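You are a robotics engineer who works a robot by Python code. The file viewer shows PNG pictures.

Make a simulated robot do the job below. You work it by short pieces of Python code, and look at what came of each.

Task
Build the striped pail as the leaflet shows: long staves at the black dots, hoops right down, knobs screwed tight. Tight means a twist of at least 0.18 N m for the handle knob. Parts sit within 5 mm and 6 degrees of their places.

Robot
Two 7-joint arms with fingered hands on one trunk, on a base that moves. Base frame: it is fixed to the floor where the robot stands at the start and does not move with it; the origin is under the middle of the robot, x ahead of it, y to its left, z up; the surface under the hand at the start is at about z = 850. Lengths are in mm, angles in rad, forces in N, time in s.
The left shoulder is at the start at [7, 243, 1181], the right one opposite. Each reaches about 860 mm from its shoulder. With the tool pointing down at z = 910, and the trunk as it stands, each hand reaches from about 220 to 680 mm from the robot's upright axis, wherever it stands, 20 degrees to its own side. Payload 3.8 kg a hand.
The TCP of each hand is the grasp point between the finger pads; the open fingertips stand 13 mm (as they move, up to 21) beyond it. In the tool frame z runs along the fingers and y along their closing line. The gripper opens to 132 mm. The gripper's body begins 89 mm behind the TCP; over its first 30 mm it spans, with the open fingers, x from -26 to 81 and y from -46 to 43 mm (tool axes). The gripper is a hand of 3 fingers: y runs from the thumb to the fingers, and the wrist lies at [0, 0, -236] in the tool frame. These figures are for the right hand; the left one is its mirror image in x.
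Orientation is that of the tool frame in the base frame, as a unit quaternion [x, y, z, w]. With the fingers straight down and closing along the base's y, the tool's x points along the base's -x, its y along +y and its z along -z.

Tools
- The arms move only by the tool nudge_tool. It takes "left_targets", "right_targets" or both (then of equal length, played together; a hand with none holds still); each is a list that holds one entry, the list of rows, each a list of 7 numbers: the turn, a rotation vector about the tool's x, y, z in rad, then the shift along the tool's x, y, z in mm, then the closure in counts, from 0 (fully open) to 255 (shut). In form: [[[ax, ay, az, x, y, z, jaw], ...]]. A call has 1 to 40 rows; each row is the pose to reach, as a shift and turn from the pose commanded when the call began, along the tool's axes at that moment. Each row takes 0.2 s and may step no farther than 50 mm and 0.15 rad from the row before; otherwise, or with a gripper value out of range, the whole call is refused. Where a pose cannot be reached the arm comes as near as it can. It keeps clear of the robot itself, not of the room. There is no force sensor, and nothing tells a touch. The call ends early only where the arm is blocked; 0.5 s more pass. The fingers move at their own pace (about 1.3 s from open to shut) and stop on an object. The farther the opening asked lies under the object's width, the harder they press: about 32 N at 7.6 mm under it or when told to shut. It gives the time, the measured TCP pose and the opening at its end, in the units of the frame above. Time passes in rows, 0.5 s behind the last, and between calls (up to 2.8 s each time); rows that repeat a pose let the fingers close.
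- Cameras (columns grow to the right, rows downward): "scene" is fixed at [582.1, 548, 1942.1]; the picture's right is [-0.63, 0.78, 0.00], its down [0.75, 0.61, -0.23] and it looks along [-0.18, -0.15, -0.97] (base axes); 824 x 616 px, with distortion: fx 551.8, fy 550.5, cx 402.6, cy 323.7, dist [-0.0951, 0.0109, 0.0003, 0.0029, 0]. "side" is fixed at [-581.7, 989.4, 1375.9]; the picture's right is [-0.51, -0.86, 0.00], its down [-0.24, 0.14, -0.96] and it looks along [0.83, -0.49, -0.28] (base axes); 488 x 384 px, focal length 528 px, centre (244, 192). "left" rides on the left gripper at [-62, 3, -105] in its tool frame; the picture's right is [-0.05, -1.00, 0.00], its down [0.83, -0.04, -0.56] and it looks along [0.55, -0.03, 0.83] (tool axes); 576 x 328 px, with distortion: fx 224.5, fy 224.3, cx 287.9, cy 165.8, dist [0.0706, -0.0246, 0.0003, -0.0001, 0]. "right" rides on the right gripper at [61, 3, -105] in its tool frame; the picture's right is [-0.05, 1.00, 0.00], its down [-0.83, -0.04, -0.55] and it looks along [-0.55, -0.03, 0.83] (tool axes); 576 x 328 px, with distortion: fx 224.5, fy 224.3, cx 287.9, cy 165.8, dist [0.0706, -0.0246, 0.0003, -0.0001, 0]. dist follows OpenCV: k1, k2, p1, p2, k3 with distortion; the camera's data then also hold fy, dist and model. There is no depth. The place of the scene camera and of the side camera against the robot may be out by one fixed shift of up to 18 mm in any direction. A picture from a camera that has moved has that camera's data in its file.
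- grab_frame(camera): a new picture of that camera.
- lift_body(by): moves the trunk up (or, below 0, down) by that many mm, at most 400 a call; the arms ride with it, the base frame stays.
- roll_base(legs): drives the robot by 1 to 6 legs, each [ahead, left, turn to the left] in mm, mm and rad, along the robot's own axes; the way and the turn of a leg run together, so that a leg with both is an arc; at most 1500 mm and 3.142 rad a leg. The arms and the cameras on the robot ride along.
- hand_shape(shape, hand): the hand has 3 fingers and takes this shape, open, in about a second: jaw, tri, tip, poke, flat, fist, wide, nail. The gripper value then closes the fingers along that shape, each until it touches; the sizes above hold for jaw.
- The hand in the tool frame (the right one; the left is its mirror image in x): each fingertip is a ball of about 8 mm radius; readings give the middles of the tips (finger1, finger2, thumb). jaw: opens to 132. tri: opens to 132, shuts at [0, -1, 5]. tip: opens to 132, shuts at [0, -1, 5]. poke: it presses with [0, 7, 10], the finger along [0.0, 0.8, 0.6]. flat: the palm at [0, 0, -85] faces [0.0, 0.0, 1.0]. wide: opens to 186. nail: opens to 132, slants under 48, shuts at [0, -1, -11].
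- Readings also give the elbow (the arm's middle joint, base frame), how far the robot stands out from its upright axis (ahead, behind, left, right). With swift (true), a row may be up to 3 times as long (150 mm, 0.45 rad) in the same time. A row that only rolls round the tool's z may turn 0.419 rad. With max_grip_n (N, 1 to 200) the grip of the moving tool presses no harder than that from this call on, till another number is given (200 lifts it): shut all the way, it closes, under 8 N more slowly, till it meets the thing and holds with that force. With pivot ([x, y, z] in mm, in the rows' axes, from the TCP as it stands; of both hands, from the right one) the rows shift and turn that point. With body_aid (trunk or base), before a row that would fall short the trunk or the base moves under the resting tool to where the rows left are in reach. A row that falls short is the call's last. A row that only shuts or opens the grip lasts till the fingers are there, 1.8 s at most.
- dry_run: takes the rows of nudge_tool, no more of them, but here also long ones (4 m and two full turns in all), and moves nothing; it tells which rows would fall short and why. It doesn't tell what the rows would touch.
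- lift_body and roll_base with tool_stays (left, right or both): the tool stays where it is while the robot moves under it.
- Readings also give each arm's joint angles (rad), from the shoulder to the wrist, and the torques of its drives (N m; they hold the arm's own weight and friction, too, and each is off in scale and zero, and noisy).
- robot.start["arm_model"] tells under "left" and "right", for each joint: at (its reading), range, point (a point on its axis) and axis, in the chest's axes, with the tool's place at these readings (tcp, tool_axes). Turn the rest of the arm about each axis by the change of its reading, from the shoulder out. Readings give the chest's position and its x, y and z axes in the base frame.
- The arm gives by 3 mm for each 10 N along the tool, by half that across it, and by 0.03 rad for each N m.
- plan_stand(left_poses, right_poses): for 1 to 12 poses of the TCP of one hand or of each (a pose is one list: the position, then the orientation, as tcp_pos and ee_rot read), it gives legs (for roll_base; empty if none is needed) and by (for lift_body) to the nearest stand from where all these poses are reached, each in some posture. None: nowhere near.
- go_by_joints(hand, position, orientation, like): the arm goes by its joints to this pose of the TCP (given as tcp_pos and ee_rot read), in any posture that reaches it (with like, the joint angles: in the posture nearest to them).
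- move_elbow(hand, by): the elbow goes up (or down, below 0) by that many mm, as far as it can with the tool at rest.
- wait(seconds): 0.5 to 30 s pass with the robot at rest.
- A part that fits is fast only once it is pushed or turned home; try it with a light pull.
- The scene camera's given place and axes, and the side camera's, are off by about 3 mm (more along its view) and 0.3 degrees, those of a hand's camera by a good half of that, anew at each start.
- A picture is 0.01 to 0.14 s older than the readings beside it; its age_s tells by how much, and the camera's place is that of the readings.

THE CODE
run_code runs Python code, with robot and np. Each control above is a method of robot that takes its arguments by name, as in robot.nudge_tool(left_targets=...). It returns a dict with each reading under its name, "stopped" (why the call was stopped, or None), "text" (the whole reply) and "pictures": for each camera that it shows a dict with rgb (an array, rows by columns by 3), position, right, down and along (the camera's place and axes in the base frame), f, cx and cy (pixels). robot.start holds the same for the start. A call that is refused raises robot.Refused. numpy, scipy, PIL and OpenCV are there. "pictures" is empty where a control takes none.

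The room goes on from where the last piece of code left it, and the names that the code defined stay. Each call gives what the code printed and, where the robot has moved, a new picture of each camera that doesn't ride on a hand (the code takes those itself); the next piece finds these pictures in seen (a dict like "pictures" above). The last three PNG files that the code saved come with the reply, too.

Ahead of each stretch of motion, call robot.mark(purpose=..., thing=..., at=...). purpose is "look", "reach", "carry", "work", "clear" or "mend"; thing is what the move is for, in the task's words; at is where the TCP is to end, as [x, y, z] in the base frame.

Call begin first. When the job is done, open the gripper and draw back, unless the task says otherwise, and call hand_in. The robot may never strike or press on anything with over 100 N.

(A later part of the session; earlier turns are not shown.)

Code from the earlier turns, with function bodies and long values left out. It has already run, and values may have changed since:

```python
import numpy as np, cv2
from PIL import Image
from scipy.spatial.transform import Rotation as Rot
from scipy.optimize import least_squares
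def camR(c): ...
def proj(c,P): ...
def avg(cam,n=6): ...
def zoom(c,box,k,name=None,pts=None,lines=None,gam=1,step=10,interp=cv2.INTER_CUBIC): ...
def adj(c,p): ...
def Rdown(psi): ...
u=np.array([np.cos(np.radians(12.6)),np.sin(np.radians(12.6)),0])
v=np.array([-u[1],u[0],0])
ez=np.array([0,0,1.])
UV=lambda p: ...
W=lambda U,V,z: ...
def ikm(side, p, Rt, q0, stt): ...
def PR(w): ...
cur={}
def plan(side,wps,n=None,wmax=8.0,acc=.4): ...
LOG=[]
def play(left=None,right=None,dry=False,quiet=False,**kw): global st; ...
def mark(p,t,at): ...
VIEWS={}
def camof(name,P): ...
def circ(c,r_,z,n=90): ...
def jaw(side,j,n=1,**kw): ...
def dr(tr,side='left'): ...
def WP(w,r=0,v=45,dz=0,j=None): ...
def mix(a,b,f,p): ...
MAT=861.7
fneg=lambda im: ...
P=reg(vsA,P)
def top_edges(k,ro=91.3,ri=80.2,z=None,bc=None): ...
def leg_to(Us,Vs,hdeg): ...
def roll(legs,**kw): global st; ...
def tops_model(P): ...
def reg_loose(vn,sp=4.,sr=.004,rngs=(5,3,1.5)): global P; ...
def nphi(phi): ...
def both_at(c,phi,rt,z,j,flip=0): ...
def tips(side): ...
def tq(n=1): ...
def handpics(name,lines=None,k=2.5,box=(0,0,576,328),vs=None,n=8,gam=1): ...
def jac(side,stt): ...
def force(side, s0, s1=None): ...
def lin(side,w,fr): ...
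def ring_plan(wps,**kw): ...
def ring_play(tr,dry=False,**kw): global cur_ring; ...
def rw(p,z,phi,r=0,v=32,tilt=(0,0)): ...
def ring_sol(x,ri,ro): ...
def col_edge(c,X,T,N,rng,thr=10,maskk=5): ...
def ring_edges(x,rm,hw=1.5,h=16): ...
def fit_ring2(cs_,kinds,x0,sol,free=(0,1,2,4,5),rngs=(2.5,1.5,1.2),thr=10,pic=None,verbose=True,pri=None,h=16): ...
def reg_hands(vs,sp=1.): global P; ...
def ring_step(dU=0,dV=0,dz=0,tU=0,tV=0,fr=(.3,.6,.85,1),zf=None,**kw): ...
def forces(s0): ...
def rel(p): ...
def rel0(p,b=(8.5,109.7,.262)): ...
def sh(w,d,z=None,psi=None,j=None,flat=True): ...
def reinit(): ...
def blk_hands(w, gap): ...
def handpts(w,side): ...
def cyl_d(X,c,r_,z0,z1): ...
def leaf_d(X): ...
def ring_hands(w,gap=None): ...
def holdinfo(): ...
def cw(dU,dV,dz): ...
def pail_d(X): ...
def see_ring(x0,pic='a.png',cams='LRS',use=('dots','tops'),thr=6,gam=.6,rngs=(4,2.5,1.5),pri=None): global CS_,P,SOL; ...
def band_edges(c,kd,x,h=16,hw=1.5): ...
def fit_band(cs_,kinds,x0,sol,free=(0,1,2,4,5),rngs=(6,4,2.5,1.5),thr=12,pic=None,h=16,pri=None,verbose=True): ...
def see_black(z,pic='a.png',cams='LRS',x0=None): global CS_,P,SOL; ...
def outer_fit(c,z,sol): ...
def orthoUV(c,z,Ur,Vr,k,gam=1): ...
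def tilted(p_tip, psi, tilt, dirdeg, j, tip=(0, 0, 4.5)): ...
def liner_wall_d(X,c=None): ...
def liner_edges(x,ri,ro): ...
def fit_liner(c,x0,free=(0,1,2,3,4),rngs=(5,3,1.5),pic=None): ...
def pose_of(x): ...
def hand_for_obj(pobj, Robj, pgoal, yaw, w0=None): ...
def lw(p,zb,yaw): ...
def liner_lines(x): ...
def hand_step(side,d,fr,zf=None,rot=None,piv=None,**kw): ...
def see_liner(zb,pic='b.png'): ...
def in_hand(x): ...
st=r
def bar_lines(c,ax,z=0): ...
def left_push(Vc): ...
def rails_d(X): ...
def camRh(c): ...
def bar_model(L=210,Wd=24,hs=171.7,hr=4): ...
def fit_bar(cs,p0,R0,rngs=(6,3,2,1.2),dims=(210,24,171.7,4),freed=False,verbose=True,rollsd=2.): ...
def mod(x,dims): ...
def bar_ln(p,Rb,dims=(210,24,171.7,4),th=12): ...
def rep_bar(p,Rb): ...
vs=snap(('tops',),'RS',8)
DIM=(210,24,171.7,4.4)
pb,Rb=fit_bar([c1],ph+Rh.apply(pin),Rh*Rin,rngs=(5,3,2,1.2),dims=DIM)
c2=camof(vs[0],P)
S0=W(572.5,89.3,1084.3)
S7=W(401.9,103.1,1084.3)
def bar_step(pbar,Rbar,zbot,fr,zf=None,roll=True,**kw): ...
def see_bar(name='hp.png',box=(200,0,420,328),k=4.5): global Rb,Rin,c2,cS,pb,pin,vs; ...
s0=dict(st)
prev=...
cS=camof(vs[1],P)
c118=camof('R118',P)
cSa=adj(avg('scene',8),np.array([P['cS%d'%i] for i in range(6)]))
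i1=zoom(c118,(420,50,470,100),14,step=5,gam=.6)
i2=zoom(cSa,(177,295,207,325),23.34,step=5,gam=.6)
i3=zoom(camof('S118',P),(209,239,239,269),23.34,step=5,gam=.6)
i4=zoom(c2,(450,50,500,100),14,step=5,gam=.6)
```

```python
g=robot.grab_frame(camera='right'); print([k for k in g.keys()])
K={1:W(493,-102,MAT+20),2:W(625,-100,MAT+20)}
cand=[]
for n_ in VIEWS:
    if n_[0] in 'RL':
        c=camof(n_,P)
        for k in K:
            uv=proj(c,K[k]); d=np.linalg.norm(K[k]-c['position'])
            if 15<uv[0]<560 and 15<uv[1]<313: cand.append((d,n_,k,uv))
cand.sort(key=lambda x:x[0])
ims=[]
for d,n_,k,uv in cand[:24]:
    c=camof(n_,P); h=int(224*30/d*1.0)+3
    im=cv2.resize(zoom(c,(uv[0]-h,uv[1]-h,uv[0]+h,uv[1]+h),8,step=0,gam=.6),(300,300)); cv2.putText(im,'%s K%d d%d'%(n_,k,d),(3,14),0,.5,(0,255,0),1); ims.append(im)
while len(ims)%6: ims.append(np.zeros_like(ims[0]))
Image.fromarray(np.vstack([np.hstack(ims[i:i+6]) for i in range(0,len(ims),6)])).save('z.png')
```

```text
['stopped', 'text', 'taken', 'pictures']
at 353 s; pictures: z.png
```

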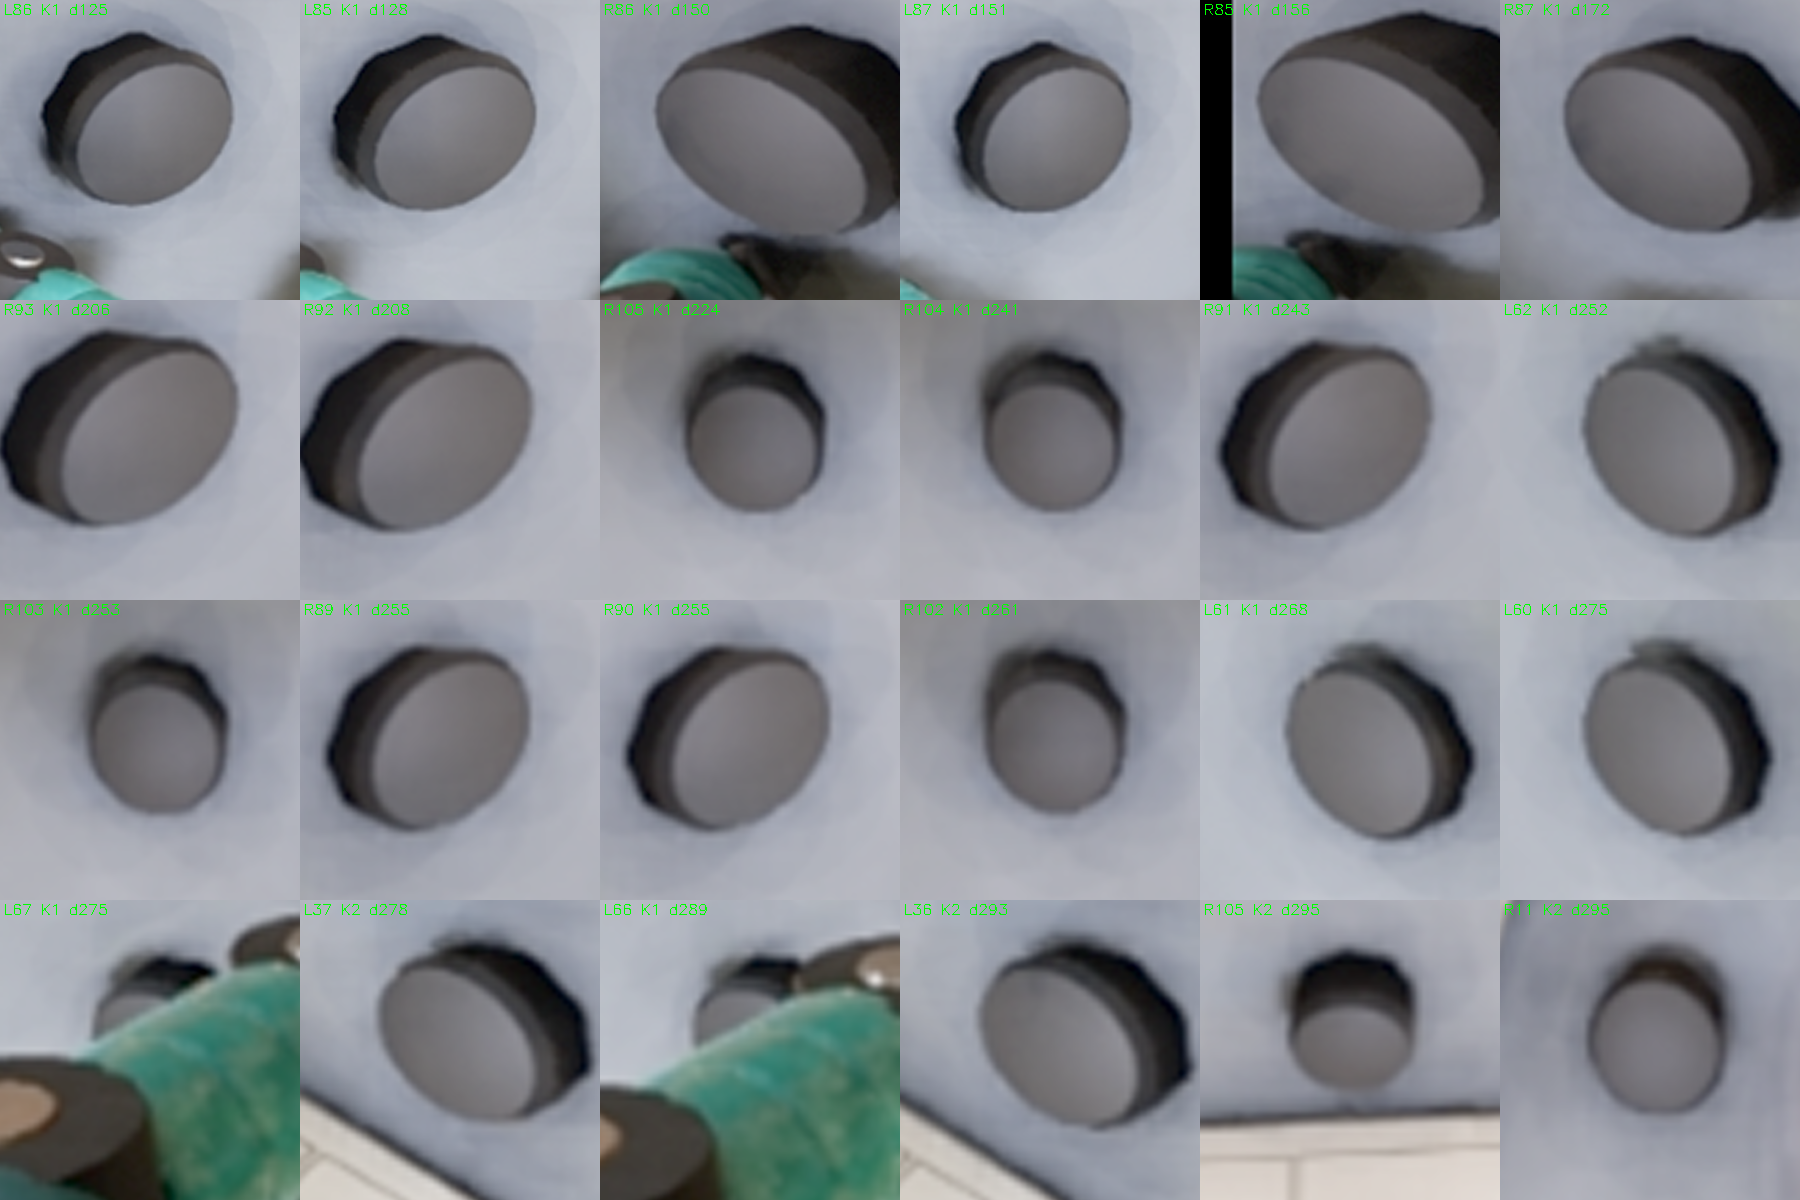

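```python
def fit_top(cs,c0,r0=13.,fixz=False,fixr=False,rngs=(4,2.5,1.5),nrm=ez,arc=None,verbose=True):
    x=np.r_[c0,r0]; a=np.linspace(0,2*np.pi,48,endpoint=False)
    e1=np.cross(v,nrm); e1/=np.linalg.norm(e1); e2=np.cross(nrm,e1)
    N=np.outer(np.cos(a),e1)+np.outer(np.sin(a),e2); T=np.cross(nrm,N)
    for rg in rngs:
        obs=[col_edge(c,x[:3]+N*x[3],T,N,rg,thr=4) for c in cs]
        def f(y): return np.r_[np.concatenate([((proj(c,y[:3]+N*y[3])-q)*nv).sum(1)[ok] for c,(ok,q,nv) in zip(cs,obs)]),(y[2]-c0[2])*(100 if fixz else .01),(y[3]-r0)*(100 if fixr else .01)]
        o=least_squares(f,x,loss='soft_l1',f_scale=.3); x=o.x
    if verbose: print('top',UV(x[:3]),'r',x[3].round(2),'n',[int(ob[0].sum()) for ob in obs],'res',np.median(np.abs(o.fun)).round(2))
    return x
cs=[camof(n_,P) for n_ in('L86','L85','R86','L87','R85','R87','R93','R105','R104','R91','L62','R118')]
x1=fit_top(cs,K[1],13.)
cs2=[camof(n_,P) for n_ in('L37','L36','R105','R104')]+[cSa]
x2=fit_top(cs2,np.r_[K[2][:2],x1[2]],x1[3],fixz=True)
for c in cs+[camof('S118',P)]: fit_top([c],x1[:3],x1[3],fixz=True)
ims=[]
for n_ in('L86','R86','R87','R93'):
    c=camof(n_,P); xx=fit_top([c],x1[:3],x1[3],fixz=True,verbose=False); uv=proj(c,xx[:3]-ez*8); h=int(224*40/np.linalg.norm(xx[:3]-c['position']))
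    ims.append(cv2.resize(zoom(c,(uv[0]-h,uv[1]-h,uv[0]+h,uv[1]+h),8,step=0,gam=.55,lines=[circ(xx,xx[3],z,50) for z in(xx[2],xx[2]-5,MAT)]),(800,800)))
Image.fromarray(np.vstack([np.hstack(ims[:2]),np.hstack(ims[2:])])).save('z.png')
```

```text
top [ 493.9 -101.9  880.3] r 12.83 n [37, 48, 11, 48, 16, 23, 48, 48, 48, 48, 48, 48] res 0.33
top [ 624.7 -100.3  880.3] r 12.84 n [48, 48, 48, 48, 48] res 0.16
top [ 494.3 -101.3  880.3] r 12.81 n [48] res 0.12
top [ 493.9 -102.   880.3] r 12.75 n [48] res 0.08
top [ 491.9 -102.6  880.3] r 12.75 n [44] res 0.1
top [ 494.4 -101.9  880.3] r 12.86 n [48] res 0.08
top [ 493.6 -103.4  880.3] r 12.69 n [46] res 0.11
top [ 492.3 -102.5  880.3] r 12.76 n [48] res 0.07
top [ 494.2 -101.7  880.3] r 12.77 n [48] res 0.1
top [ 494.  -102.2  880.3] r 12.85 n [48] res 0.13
top [ 493.6 -102.6  880.3] r 12.87 n [48] res 0.17
top [ 493.7 -101.9  880.3] r 12.82 n [48] res 0.15
top [ 493.4 -101.9  880.3] r 12.78 n [48] res 0.11
top [ 494.5 -102.3  880.3] r 12.94 n [48] res 0.09
top [ 493.5 -102.4  880.3] r 13.19 n [48] res 0.21
at 353 s; pictures: z.png
```

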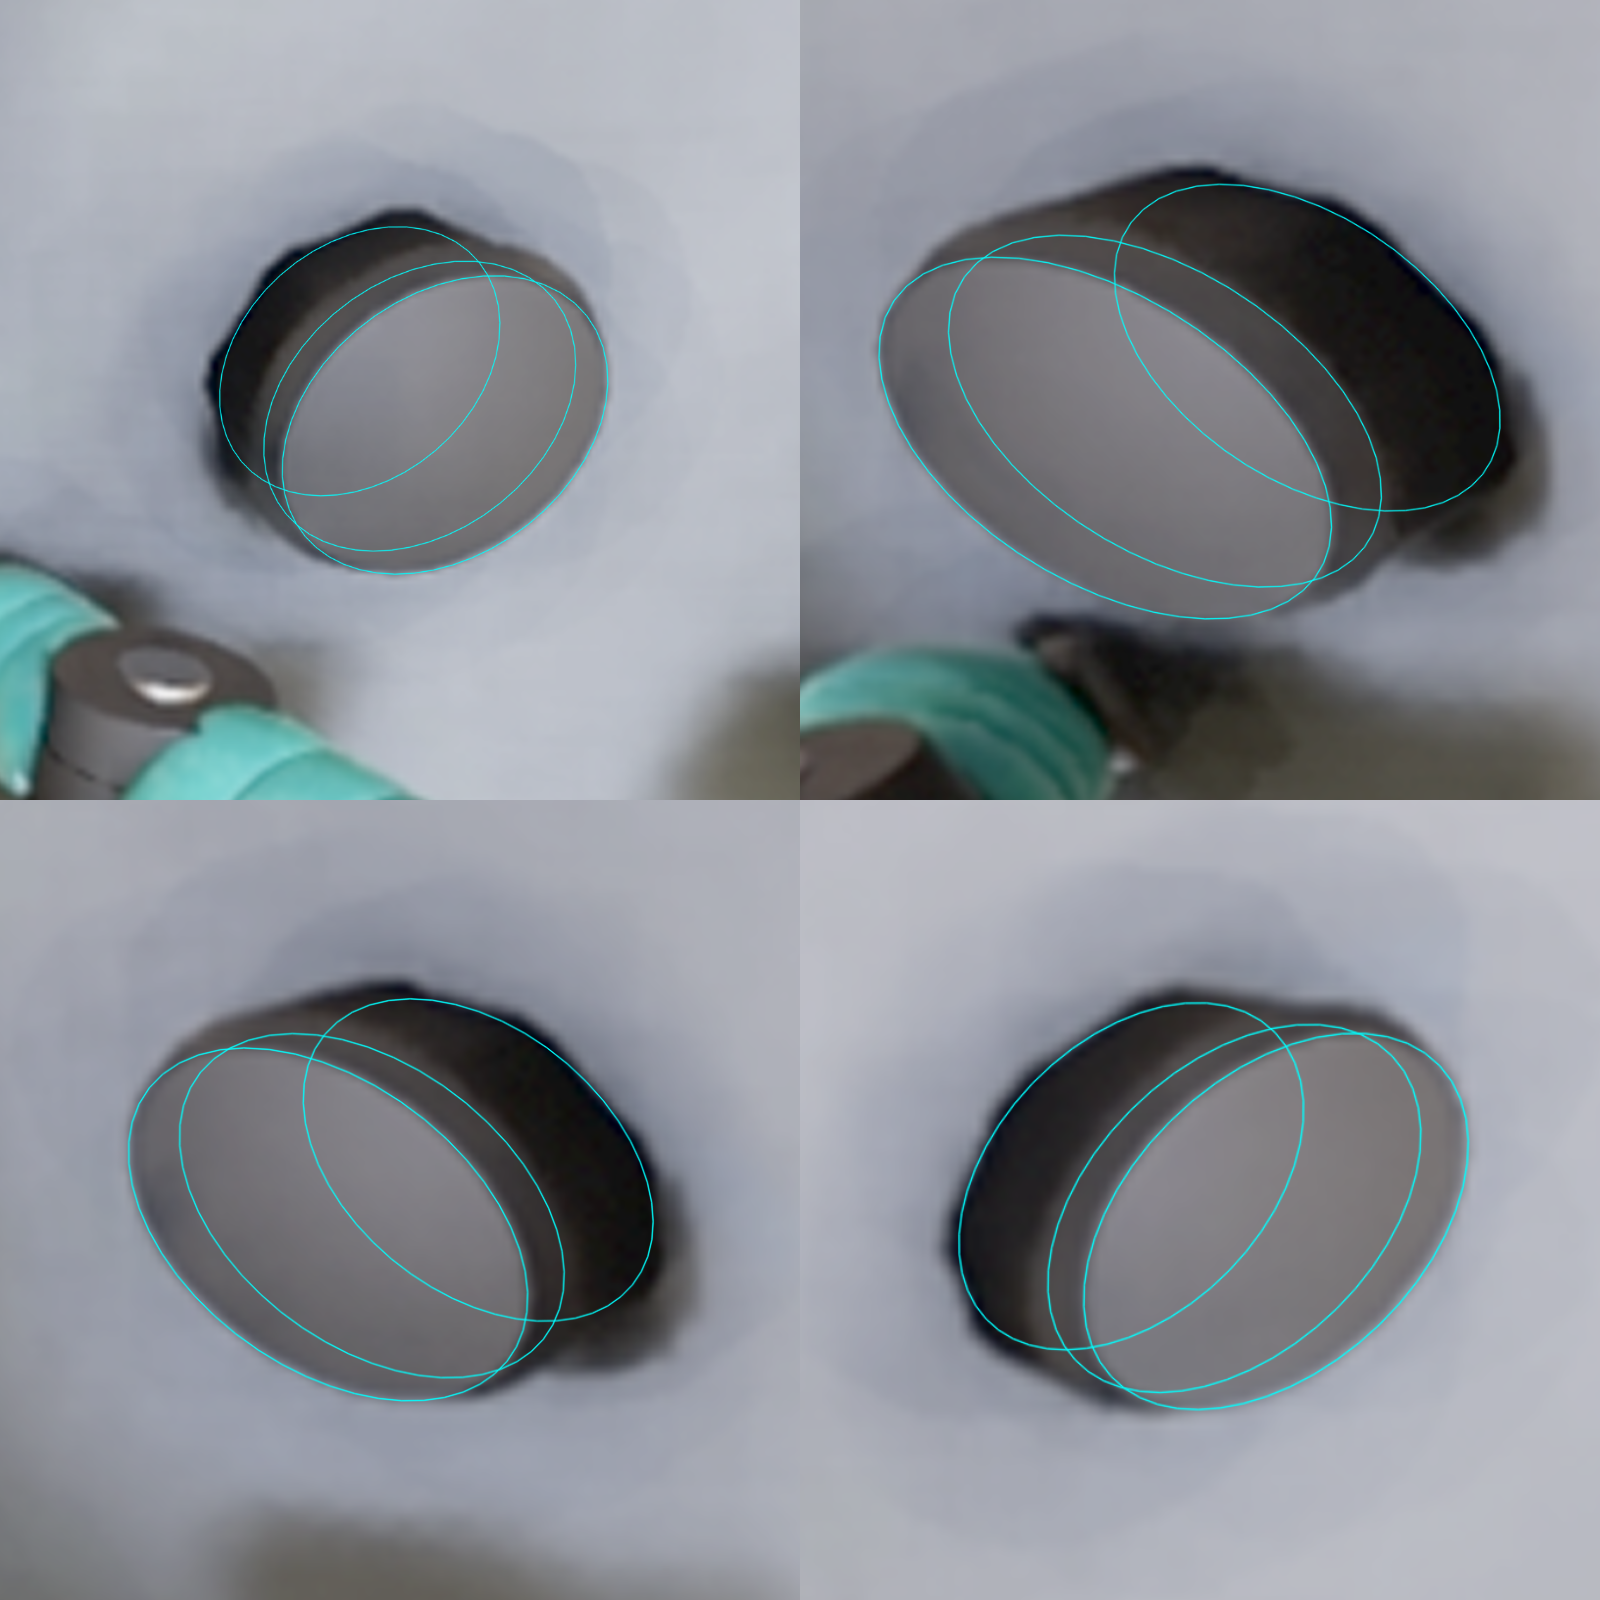

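```python
K1=W(493.8,-102.1,MAT); K2=W(624.7,-100.3,MAT)
for t,c_,r_ in LOG:
    p=UV(np.array(r_['right_tcp_pos']))
    if t>230 and (p[1]<60): print(t,p,UV(np.array(r_['right_elbow'])),UV(np.array(r_['chest position'])),r_['right_joint angles'])
for nm,p in(('K2',K2+ez*16),('K2up',K2+ez*160),('K2up2',K2+ez*240),('K1',K1+ez*16),('K1up',K1+ez*160),('K1up2',K1+ez*240),('S0',S0+ez*10),('S7',S7+ez*10)):
    q,e,el=ikm('right',p,Rdown(237.6),np.array(st['right_joint angles']),st); print(nm,UV(el),q.round(2),round(e,2))
for psi in(192.6,215,237.6,260,282.6):
    for nm,p in(('K2',K2),('K1',K1)):
        H,rr=handpts(np.r_[p+ez*16,psi,0,0,155],'right'); print(psi,nm,'leaf',(leaf_d(H)-rr).min().round(0),'pail',(pail_d(H)-rr).min().round(0),end=' | ')
    print()
```

```text
230.2 [ 601.5 -120.  1065.9] [ 332.9 -241.  1354.4] [  14.9  107.4 1182.3] [2.122, 0.944, -2.093, 1.211, -0.89, 1.333, -0.035]
231.4 [ 601.8 -120.  1066. ] [ 332.9 -241.  1354.4] [  15.4  107.5 1182.2] [2.124, 0.946, -2.093, 1.213, -0.89, 1.333, -0.033]
235.6 [ 601.9 -120.  1065.8] [ 332.9 -241.  1354.4] [  15.3  106.5 1182.6] [2.124, 0.946, -2.093, 1.213, -0.89, 1.333, -0.033]
237.3 [ 601.9 -120.7 1064.7] [ 332.9 -241.  1354.4] [  15.2  106.6 1182.5] [2.124, 0.946, -2.093, 1.213, -0.89, 1.333, -0.033]
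241.6 [ 601.9 -120.7 1064.9] [ 330.4 -237.5 1354.4] [  14.5  106.8 1183.1] [2.115, 0.941, -2.093, 1.206, -0.888, 1.333, -0.037]
243.3 [ 601.9 -120.7 1064.9] [ 330.4 -237.5 1354.4] [  14.5  106.8 1183.1] [2.115, 0.941, -2.093, 1.208, -0.888, 1.333, -0.037]
244.4 [ 601.9 -120.7 1064.9] [ 330.4 -237.5 1354.4] [  14.5  106.9 1183.1] [2.115, 0.941, -2.093, 1.206, -0.888, 1.333, -0.037]
245.7 [ 601.7 -120.8 1065.1] [ 330.4 -237.5 1354.4] [  14.4  106.8 1183.1] [2.115, 0.941, -2.093, 1.206, -0.888, 1.333, -0.037]
247.0 [ 601.8 -120.8 1065. ] [ 330.4 -237.5 1354.4] [  14.5  106.8 1183.1] [2.115, 0.941, -2.093, 1.206, -0.888, 1.333, -0.037]
249.1 [ 566.1  -46.2 1114.4] [ 324.3 -222.4 1378. ] [  14.3  106.9 1183.3] [2.192, 0.909, -1.944, 1.325, -0.929, 1.421, -0.552]
255.2 [ 558.6 -195.7  878.5] [ 272.9 -220.9 1207.6] [  29.   186.4 1182.9] [1.658, 0.675, -1.801, 0.925, -1.185, 1.206, -2.204]
256.2 [ 550.9 -189.4  878.5] [ 271.7 -227.7 1212.5] [  29.   186.5 1182.9] [1.669, 0.698, -1.806, 0.991, -1.197, 1.189, -2.161]
257.9 [ 550.2 -190.2  911.4] [ 263.  -231.3 1234.3] [  29.1  186.3 1182.9] [1.717, 0.742, -1.792, 1.044, -1.194, 1.229, -2.147]
262.0 [ 481.2   17.4 1089.8] [ 246.4 -158.  1384.9] [  27.7  188.4 1185.4] [2.222, 0.674, -1.833, 1.468, -0.935, 1.321, -0.745]
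264.1 [ 480.3   16.7 1002.7] [ 270.3 -158.5 1350.3] [  28.   188.2 1185. ] [2.126, 0.618, -1.913, 1.536, -1.025, 1.154, -0.681]
265.6 [480.3  17.3 988.6] [ 274.1 -157.4 1339. ] [  28.2  188.3 1185. ] [2.101, 0.6, -1.916, 1.52, -1.03, 1.15, -0.684]
267.4 [480.9  16.3 947.8] [ 282.7 -155.5 1321.2] [  27.2  188.5 1185.3] [2.035, 0.564, -1.946, 1.513, -1.08, 1.084, -0.658]
268.2 [481.4  16.2 944.5] [ 282.  -156.1 1315.9] [  27.3  188.5 1185.3] [2.03, 0.562, -1.948, 1.513, -1.087, 1.077, -0.656]
271.6 [ 475.7  -33.1 1118.1] [ 221.1 -181.1 1407.2] [  27.9  188.4 1185.1] [2.318, 0.775, -1.963, 1.484, -0.838, 1.316, -0.26]
296.5 [ 486.1  -77.  1105.5] [ 187.5 -154.7 1311.2] [  96.9  379.5 1184.8] [2.368, 1.871, -2.087, 1.847, -1.264, 1.585, 1.948]
298.0 [ 484.9  -77.7 1082.5] [ 182.  -158.1 1307.3] [  97.3  379.8 1184.8] [2.327, 1.892, -2.1, 1.897, -1.309, 1.52, 1.962]
299.2 [ 485.7  -77.2 1070.2] [ 178.4 -157.6 1304.8] [  97.2  379.7 1184.8] [2.302, 1.902, -2.108, 1.915, -1.325, 1.478, 1.96]
300.8 [ 485.4  -78.9 1031.5] [ 181.  -159.9 1301.7] [  97.3  379.7 1184.8] [2.218, 1.895, -2.142, 1.946, -1.361, 1.361, 1.969]
302.3 [ 484.   -78.2 1022.8] [ 185.6 -160.2 1301.9] [  97.2  379.8 1184.8] [2.197, 1.888, -2.152, 1.948, -1.365, 1.337, 1.976]
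303.4 [ 484.6  -79.  1008.9] [ 188.1 -161.7 1299.5] [  97.3  379.8 1184.8] [2.169, 1.876, -2.164, 1.944, -1.363, 1.304, 1.963]
304.9 [484.7 -77.  992.1] [ 191.7 -159.2 1299.6] [  96.4  381.  1184.9] [2.124, 1.861, -2.18, 1.943, -1.367, 1.239, 1.96]
K2 [ 339.  -112.5 1201.7] [ 1.31  1.31 -1.46  1.19 -1.37  1.25 -2.21] 0.0
K2up [ 326.5 -108.8 1278.9] [ 1.69  1.41 -1.65  1.21 -1.25  1.47 -2.23] 0.0
K2up2 [ 326.5  -94.5 1316.5] [ 1.91  1.4  -1.78  1.11 -1.18  1.61 -2.28] 0.0
K1 [ 227.7 -165.7 1234.8] [ 1.    1.69 -1.25  1.78 -1.46  1.14 -2.01] 0.0
K1up [ 201.9 -160.8 1285.9] [ 1.44  1.83 -1.37  1.79 -1.3   1.45 -2.06] 0.0
K1up2 [ 201.6 -155.5 1303.1] [ 1.8   1.83 -1.53  1.71 -1.25  1.66 -2.08] 0.0
S0 [ 328.2  -83.1 1336.2] [ 2.01  1.37 -1.7   1.71 -1.16  1.51 -1.65] 0.0
S7 [ 230.3 -141.7 1321.6] [ 1.97  1.73 -1.47  2.36 -1.1   1.56 -1.31] 0.01
192.6 K2 leaf 11.0 pail 91.0 | 192.6 K1 leaf 134.0 pail 38.0 | 
215 K2 leaf 15.0 pail 81.0 | 215 K1 leaf 137.0 pail 43.0 | 
237.6 K2 leaf 11.0 pail 81.0 | 237.6 K1 leaf 133.0 pail 52.0 | 
260 K2 leaf 6.0 pail 90.0 | 260 K1 leaf 128.0 pail 32.0 | 
282.6 K2 leaf 7.0 pail 80.0 | 282.6 K1 leaf 129.0 pail 22.0 |
at 353 s; pictures: none, as the robot has not moved
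```

```python
mark('clear','handle bar',cur['right'][:3]+ez*35)
r=jaw('right',175,quiet=True); print(r['right_opening'],r['clock'])
w0=cur['right'].copy()
wk=np.r_[K2+ez*16.5-u*1.2,218,0,0,160]
a=w0.copy(); a[2]=1104; a[6]=165
b=mix(w0,wk,.6,W(575,-30,1100)); b[4:6]=0; b[6]=160
c_=wk.copy(); c_[:3]+=ez*85-u*8
d_=wk.copy(); d_[2]+=25
tr=plan('right',[WP(a,r=14,v=25),WP(b,r=60,v=42),WP(c_,r=40,v=42),WP(d_,r=8,v=30),WP(wk,v=14)])
print(len(tr),dr(tr,'right'))
BARP=np.array([pb+Rb.apply([x,y,z]) for x in np.linspace(-105,105,43) for y in(-12,0,12) for z in(0,-12)])
for w in tr:
    H,rr=handpts(w,'right'); print(UV(w[:3]),w[3].round(0),'pail',(pail_d(H)-rr).min().round(0),'bar',(np.linalg.norm(H[:,None]-BARP[None],axis=2).min(1)-rr).min().round(0),'leaf',(leaf_d(H)-rr).min().round(0))
```

```text
41.7 354.4
15 every row is in reach
[ 521.5   94.4 1077.2] 186.0 pail 29.0 bar 8.0 leaf 191.0
[ 521.5   94.4 1090.3] 186.0 pail 35.0 bar 13.0 leaf 199.0
[ 530.    74.6 1103.4] 189.0 pail 33.0 bar 18.0 leaf 197.0
[ 545.5   38.6 1102.2] 195.0 pail 23.0 bar 19.0 leaf 180.0
[ 561.     2.9 1098.7] 200.0 pail 40.0 bar 40.0 leaf 162.0
[ 576.   -29.4 1082.8] 205.0 pail 57.0 bar 60.0 leaf 137.0
[ 588.4  -53.2 1054.5] 209.0 pail 60.0 bar 71.0 leaf 111.0
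[ 598.4  -70.7 1020.8] 213.0 pail 61.0 bar 84.0 leaf 90.0
[608.3 -87.6 987.2] 216.0 pail 64.0 bar 105.0 leaf 69.0
[615.9 -98.1 955.1] 218.0 pail 74.0 bar 126.0 leaf 52.0
[ 620.4 -100.3  926.2] 218.0 pail 78.0 bar 134.0 leaf 37.0
[ 623.4 -100.3  900.8] 218.0 pail 80.0 bar 136.0 leaf 25.0
[ 623.5 -100.3  888. ] 218.0 pail 80.0 bar 138.0 leaf 21.0
[ 623.5 -100.3  880.6] 218.0 pail 80.0 bar 140.0 leaf 18.0
[ 623.5 -100.3  878.2] 218.0 pail 80.0 bar 141.0 leaf 17.0
at 354 s; pictures: scene, side
```

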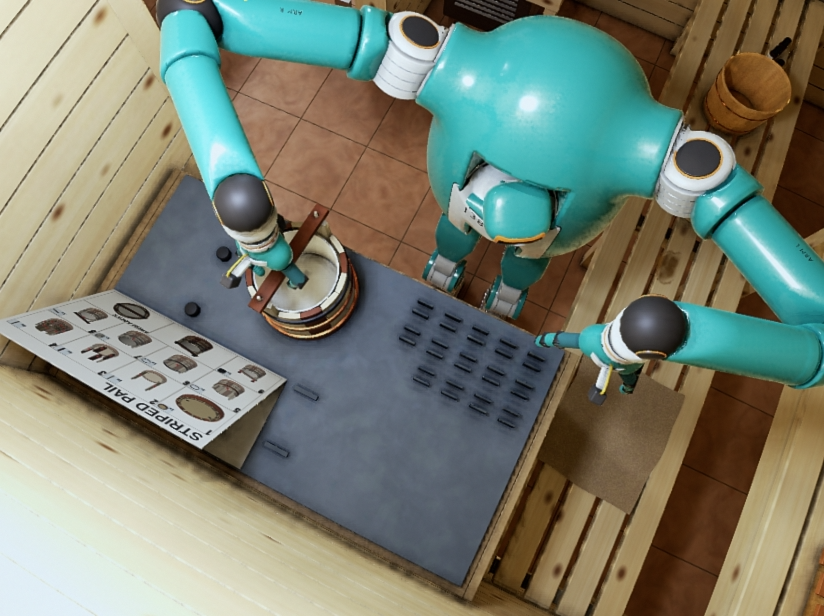

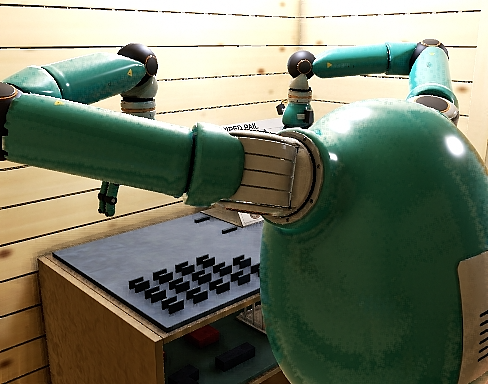

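```python
mark('reach','handle knob',wk)
wk2=wk.copy(); wk2[2]+=9
d_=wk.copy(); d_[2]+=32
a[2]=1108; b[2]=1104
tr=plan('right',[WP(a,r=12,v=25),WP(b,r=60,v=42),WP(c_,r=40,v=42),WP(d_,r=8,v=30),WP(wk2,v=18)])
r=play(right=tr)
def see_knob(c0,name='hp.png',fixz=False,box=(180,40,400,260),k=5):
    global cK
    cK=camRh(avg('right',8))
    x=fit_top([cK],c0,12.8,fixr=True,fixz=fixz,rngs=(6,3,1.5))
    Rh=Rot.from_quat(st['right_ee_rot']); print(' in tool',Rh.inv().apply(x[:3]-np.array(st['right_tcp_pos'])).round(2),'tips',st['right_fingertips'])
    zoom(cK,box,k,name,step=50,gam=.7,lines=[circ(x,12.8,x[2],50)])
    return x[:3]
xk=see_knob(K2+ez*18.5)
```

```text
14 rows
t 357.6 stopped None base [30.5, 393.8, 0.24] chest [12.2, 392.4, 1182.9]
right UV [623.1 -99.8 888.2] err [-0.5  0.4  1. ] rot [-0.14 -0.29 -0.19] open 49.9 elbow [ 341.7 -106.4 1228.7] q [1.466, 1.337, -1.698, 1.225, -1.262, 1.178, -1.869]
top [ 623.9 -101.4  880.2] r 12.8 n [45] res 0.17
 in tool [-0.02  1.71  7.97] tips [[11.9, 32.8, 4.6], [-12.3, 32.5, 5.4], [-0.1, -34.3, 3.8]]
at 358 s; pictures: scene, side, hp.png
```

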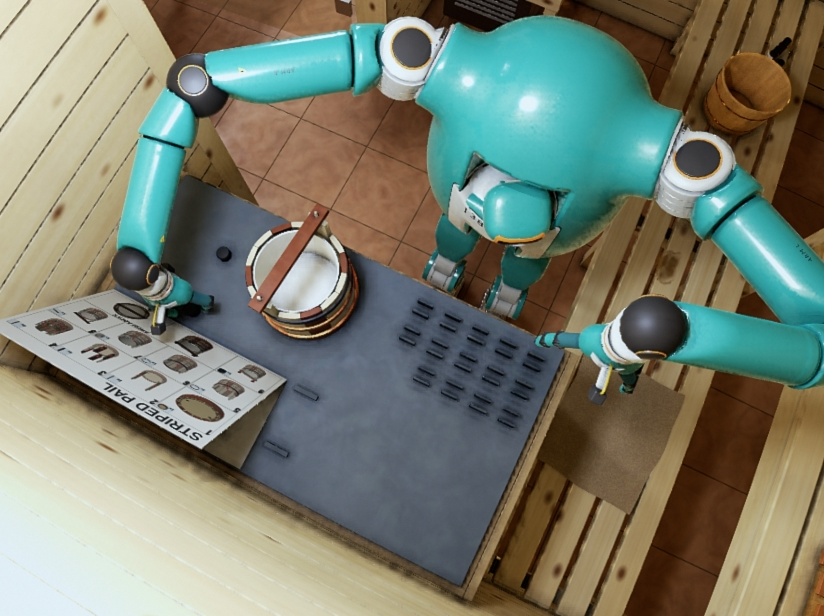

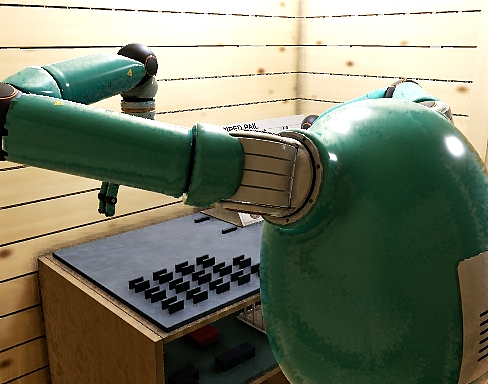

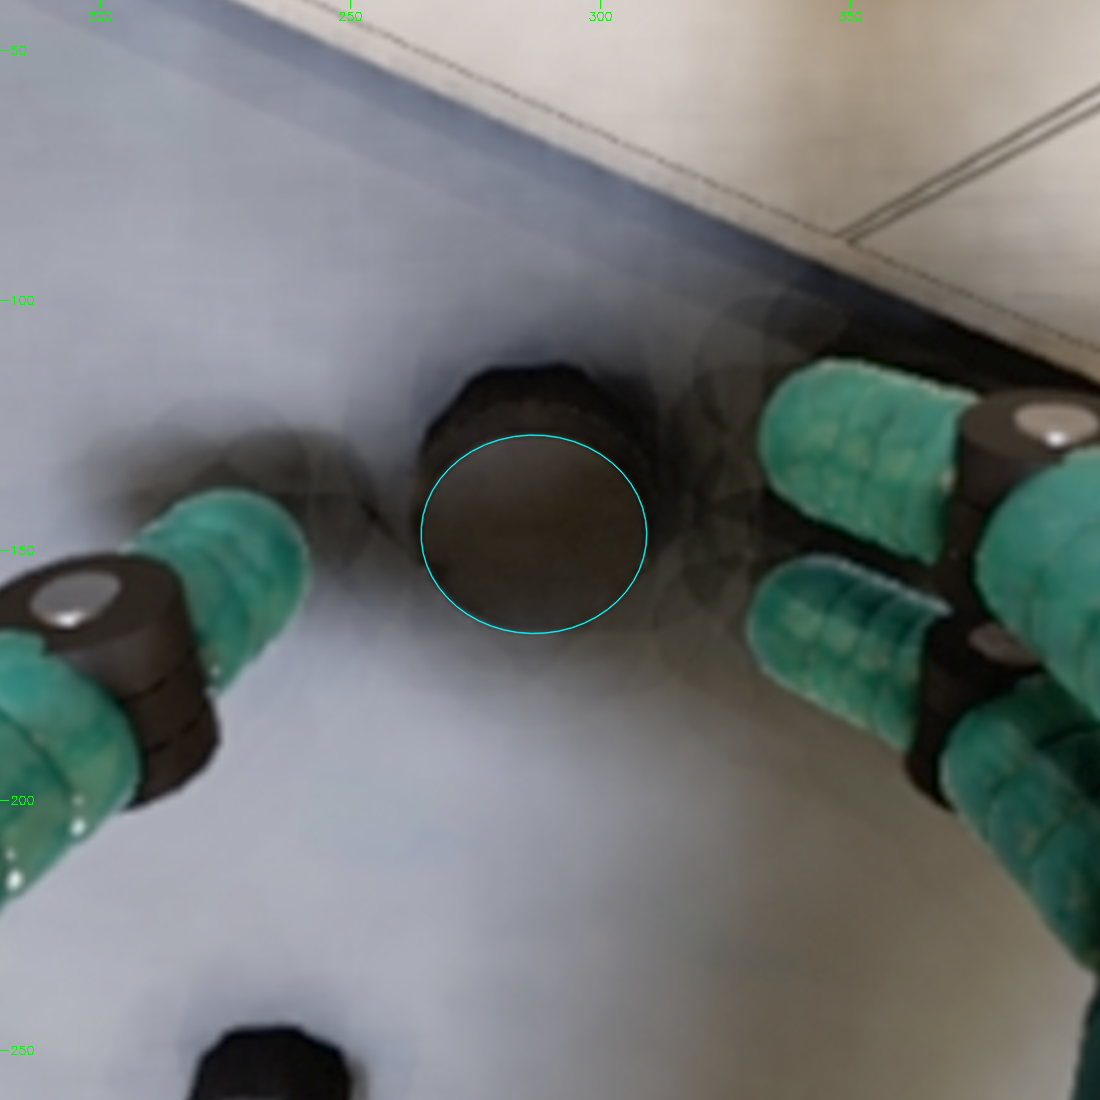

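```python
w=cur['right'].copy(); w[2]-=10.3
tr=lin('right',w,[.45,.85,1,1]); tr[:,6]=[165,172,180,255]
r=play(right=tr,max_grip_n=20)
xk=see_knob(xk)
```

```text
4 rows
t 360.3 stopped None base [30.5, 393.8, 0.24] chest [12.2, 392.4, 1182.9]
right UV [ 623.9 -101.9  878.9] err [ 0.7 -1.4  2. ] rot [-0.21 -0.44 -0.19] open 19.6 elbow [ 344.7 -111.2 1224.9] q [1.447, 1.328, -1.698, 1.22, -1.264, 1.159, -1.869]
top [ 623.7 -101.5  881.6] r 12.8 n [24] res 0.19
 in tool [-0.03 -0.4  -2.69] tips [[12.3, 15.0, 4.6], [-11.9, 16.0, 5.9], [0.0, -18.1, 2.7]]
at 360 s; pictures: scene, side, hp.png
```

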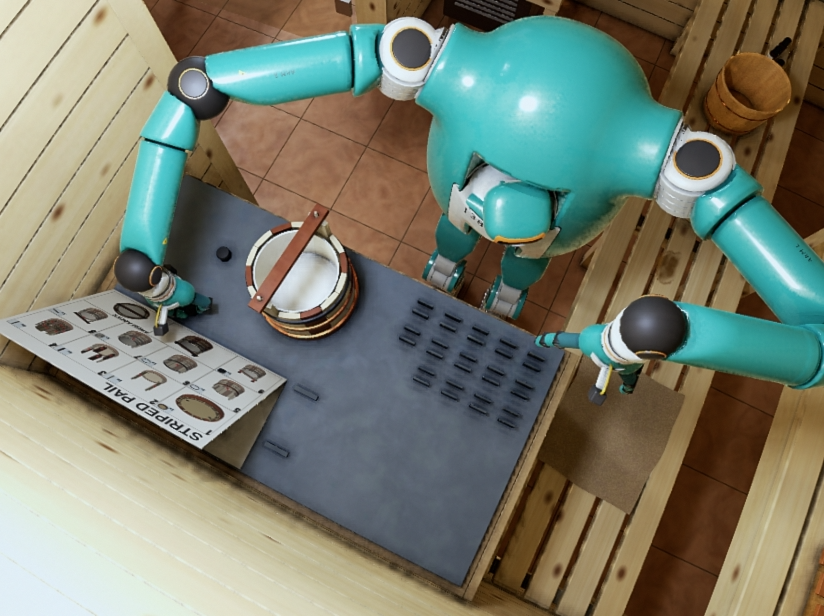

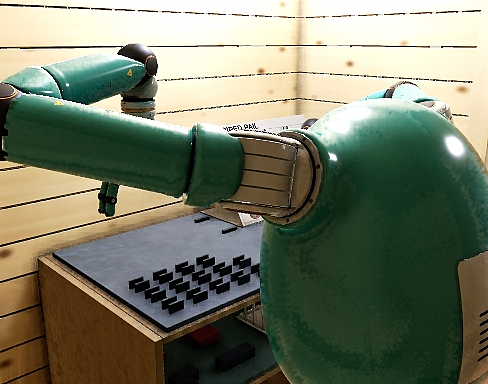

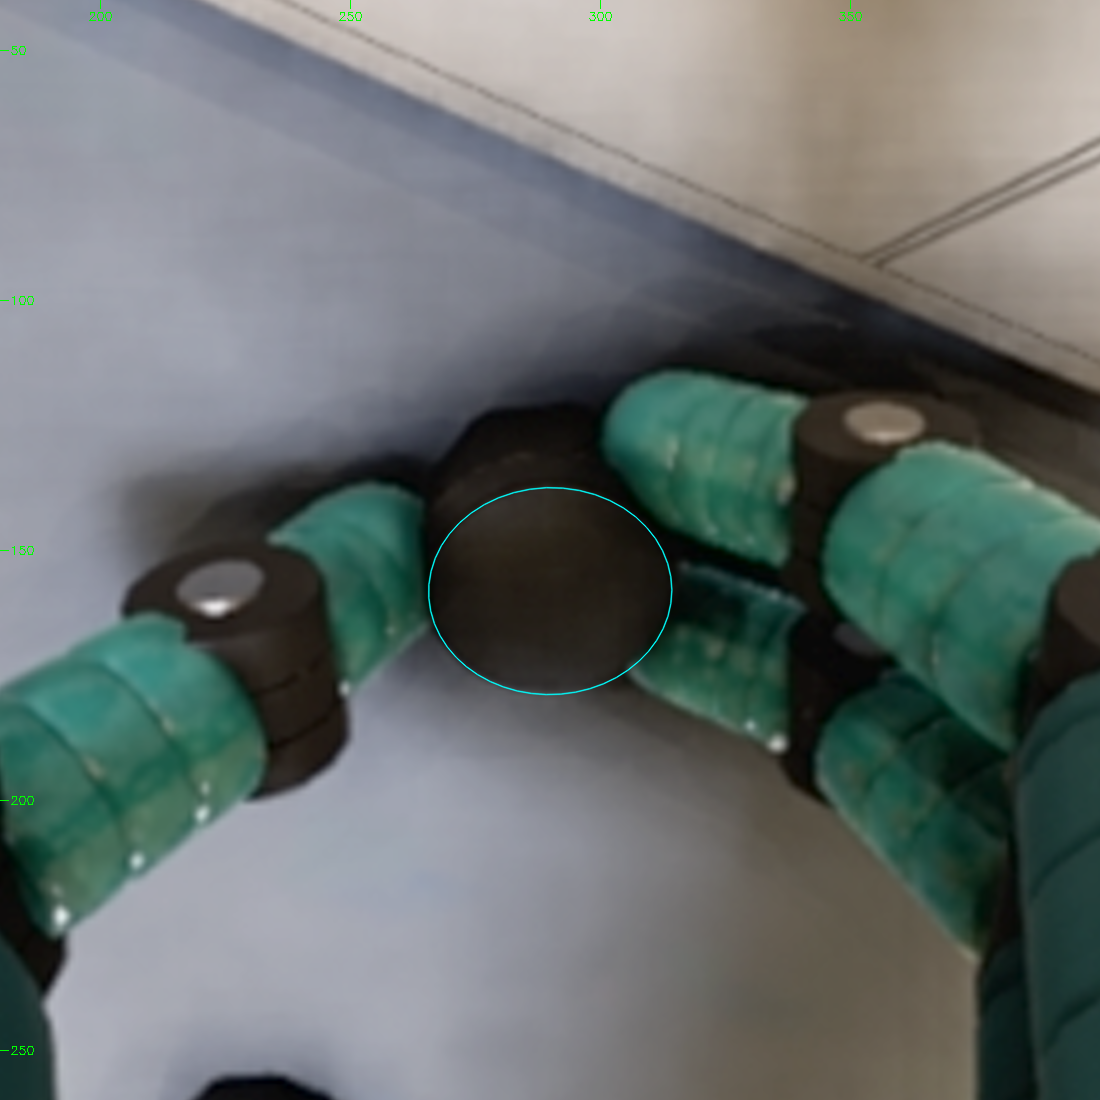

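```python
for n_ in ('R116','R117','R118','R119','R120','R121'):
    V_=VIEWS[n_]; c=V_['c']; s_=V_.get('st')
    print(n_,[k for k in V_ if k!='c']) if n_=='R116' else None
g=avg('right',1); Rh=Rot.from_quat(st['right_ee_rot'])
print(Rh.inv().apply(g['position']-np.array(st['right_tcp_pos'])).round(2),(Rh.inv().as_matrix()@camR(g).T).round(4))
for n_,(t,c_,r_) in zip(('R118','R119','R120','R121'),[l for l in LOG if 349<l[0]<353.5]):
    g=VIEWS[n_]['c']; Rh=Rot.from_quat(r_['right_ee_rot'])
    print(t,Rh.inv().apply(g['position']-np.array(r_['right_tcp_pos'])).round(2),(Rh.inv().as_matrix()@camR(g).T).round(4).tolist())
w0=cur['right'].copy()
ws=np.r_[S0[:2],1109,298,0,0,255]; xdir=PR(ws).apply([1,0,0]); ws[:3]-=xdir*26
a=w0.copy(); a[2]+=25
b=mix(w0,ws,.25,W(612,-92,1000))
c_=mix(w0,ws,.7,W(598,-20,1122))
tr=plan('right',[WP(a,r=10,v=20),WP(b,r=40,v=42),WP(c_,r=45,v=42),WP(ws,v=28)])
print(len(tr),dr(tr,'right'))
for w in tr:
    H,rr=handpts(w,'right'); H=np.r_[H,[w[:3]-ez*8]]; rr=np.r_[rr,16]; print(UV(w[:3]),w[3].round(0),'pail',(pail_d(H)-rr).min().round(0),'bar',(np.linalg.norm(H[:,None]-BARP[None],axis=2).min(1)-rr).min().round(0),'leaf',(leaf_d(H)-rr).min().round(0))
```

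```text
R116 ['kind', 'ch', 'mask', 'use']
[  63.36    0.55 -104.46] [[-0.052 -0.831 -0.554]
 [ 0.999 -0.043 -0.029]
 [ 0.    -0.554  0.832]]
349.3 [  61.4     3.42 -104.71] [[-0.0536, -0.8314, -0.5531], [0.9986, -0.0443, -0.0302], [0.0006, -0.5539, 0.8326]]
350.4 [  61.59    3.55 -105.33] [[-0.052, -0.8309, -0.5539], [0.9986, -0.0435, -0.0285], [-0.0004, -0.5547, 0.8321]]
351.8 [  62.01    3.09 -104.76] [[-0.0523, -0.8303, -0.5548], [0.9986, -0.044, -0.0283], [-0.001, -0.5555, 0.8315]]
353.2 [  61.33    3.66 -104.65] [[-0.0511, -0.8298, -0.5557], [0.9987, -0.0431, -0.0274], [-0.0013, -0.5564, 0.8309]]
14 every row is in reach
[ 623.5 -100.3  880.7] 218.0 pail 82.0 bar 140.0 leaf 18.0
[ 623.5 -100.3  892.3] 218.0 pail 82.0 bar 137.0 leaf 22.0
[621.1 -98.6 922.5] 222.0 pail 79.0 bar 133.0 leaf 37.0
[616.6 -95.3 960.9] 230.0 pail 73.0 bar 130.0 leaf 56.0
[612.5 -88.6 996.1] 238.0 pail 71.0 bar 118.0 leaf 69.0
[ 609.   -76.4 1026. ] 246.0 pail 76.0 bar 110.0 leaf 80.0
[ 605.9  -60.9 1052.7] 254.0 pail 86.0 bar 102.0 leaf 91.0
[ 602.9  -45.2 1079.3] 261.0 pail 92.0 bar 102.0 leaf 102.0
[ 599.5  -27.9 1101.9] 269.0 pail 89.0 bar 91.0 leaf 113.0
[ 595.    -6.6 1113.8] 277.0 pail 74.0 bar 73.0 leaf 122.0
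[ 589.5   18.5 1115.9] 285.0 pail 55.0 bar 52.0 leaf 129.0
[ 584.    43.4 1112.2] 292.0 pail 31.0 bar 30.0 leaf 131.0
[ 580.6   59.  1109.8] 297.0 pail 16.0 bar 19.0 leaf 133.0
[ 579.4   64.2 1109. ] 298.0 pail 11.0 bar 16.0 leaf 134.0
at 360 s; pictures: scene, side
```

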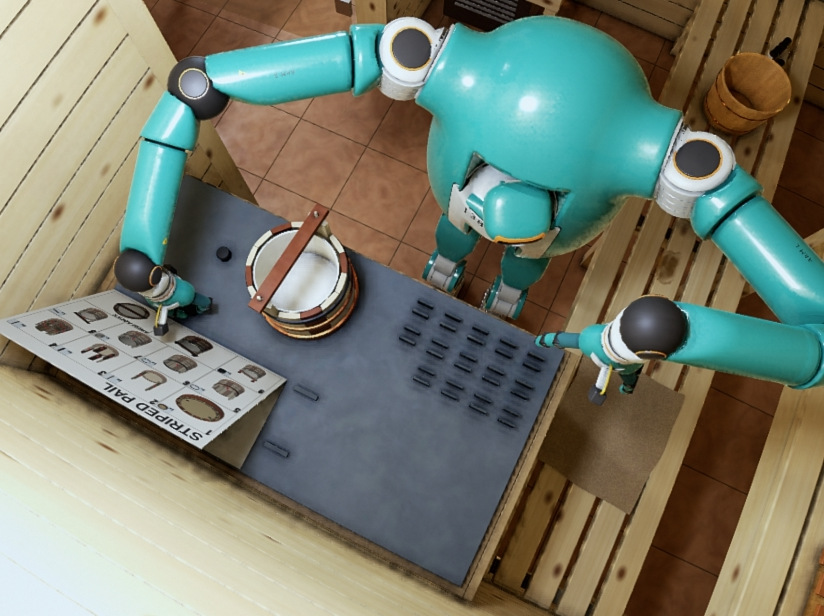

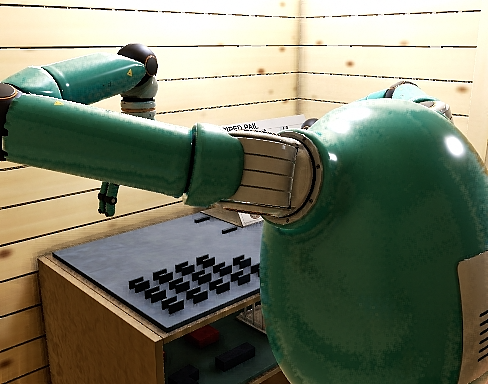

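```python
def cam_tool(c):
    # the picture with the camera placed in the tool frame (noise free)
    d=dict(c); Rt=np.array([[-0.0522,-0.8306,-0.5544],[0.9986,-0.0437,-0.0289],[-0.0005,-0.5551,0.8318]]); Rt=Rot.from_matrix(Rt).as_matrix()
    d['position']=np.array([61.4,3.3,-104.9]); d['right'],d['down'],d['along']=Rt[:,0],Rt[:,1],Rt[:,2]
    return camRh(d)
def sph(c,p,r_):
    n=(p-c['position']); D=np.linalg.norm(n); n/=D; e1=np.cross(n,[0,1,0]); e1/=np.linalg.norm(e1); e2=np.cross(n,e1); a=np.linspace(0,2*np.pi,40)
    return p+r_*(np.outer(np.cos(a),e1)+np.outer(np.sin(a),e2))
raw=avg('right',16); cT=cam_tool(raw)
xt=fit_top([cT],np.array([-1.9,2.4,-3.]),12.8,fixr=True,rngs=(3,1.5),verbose=False); print(xt.round(2))
for z in(-4,-3,-2,-1): print(z,fit_top([cT],np.array([-1.9,2.4,z]),12.8,fixz=True,rngs=(3,1.5),verbose=False).round(2))
T_=np.array(st['right_fingertips'])
ln=[sph(cT,t,8) for t in T_]+[circ(xt,12.8,xt[2],50),circ(xt,14,xt[2]+6,50),circ(xt,13.5,xt[2]+18.3,50)]
i1=zoom(cT,(230,100,350,200),8,step=10,gam=.45,lines=ln); i2=zoom(cT,(230,100,350,200),8,step=10,gam=.45)
Image.fromarray(np.hstack([i1,i2])).save('z.png')
```

```text
[-1.81  2.37 -3.62 12.8 ]
-4 [-1.57  2.38 -4.   12.75]
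-3 [-2.2   2.35 -3.   12.88]
-2 [-2.84  2.32 -2.   13.  ]
-1 [-3.45  2.3  -1.   13.14]
at 360 s; pictures: z.png
```

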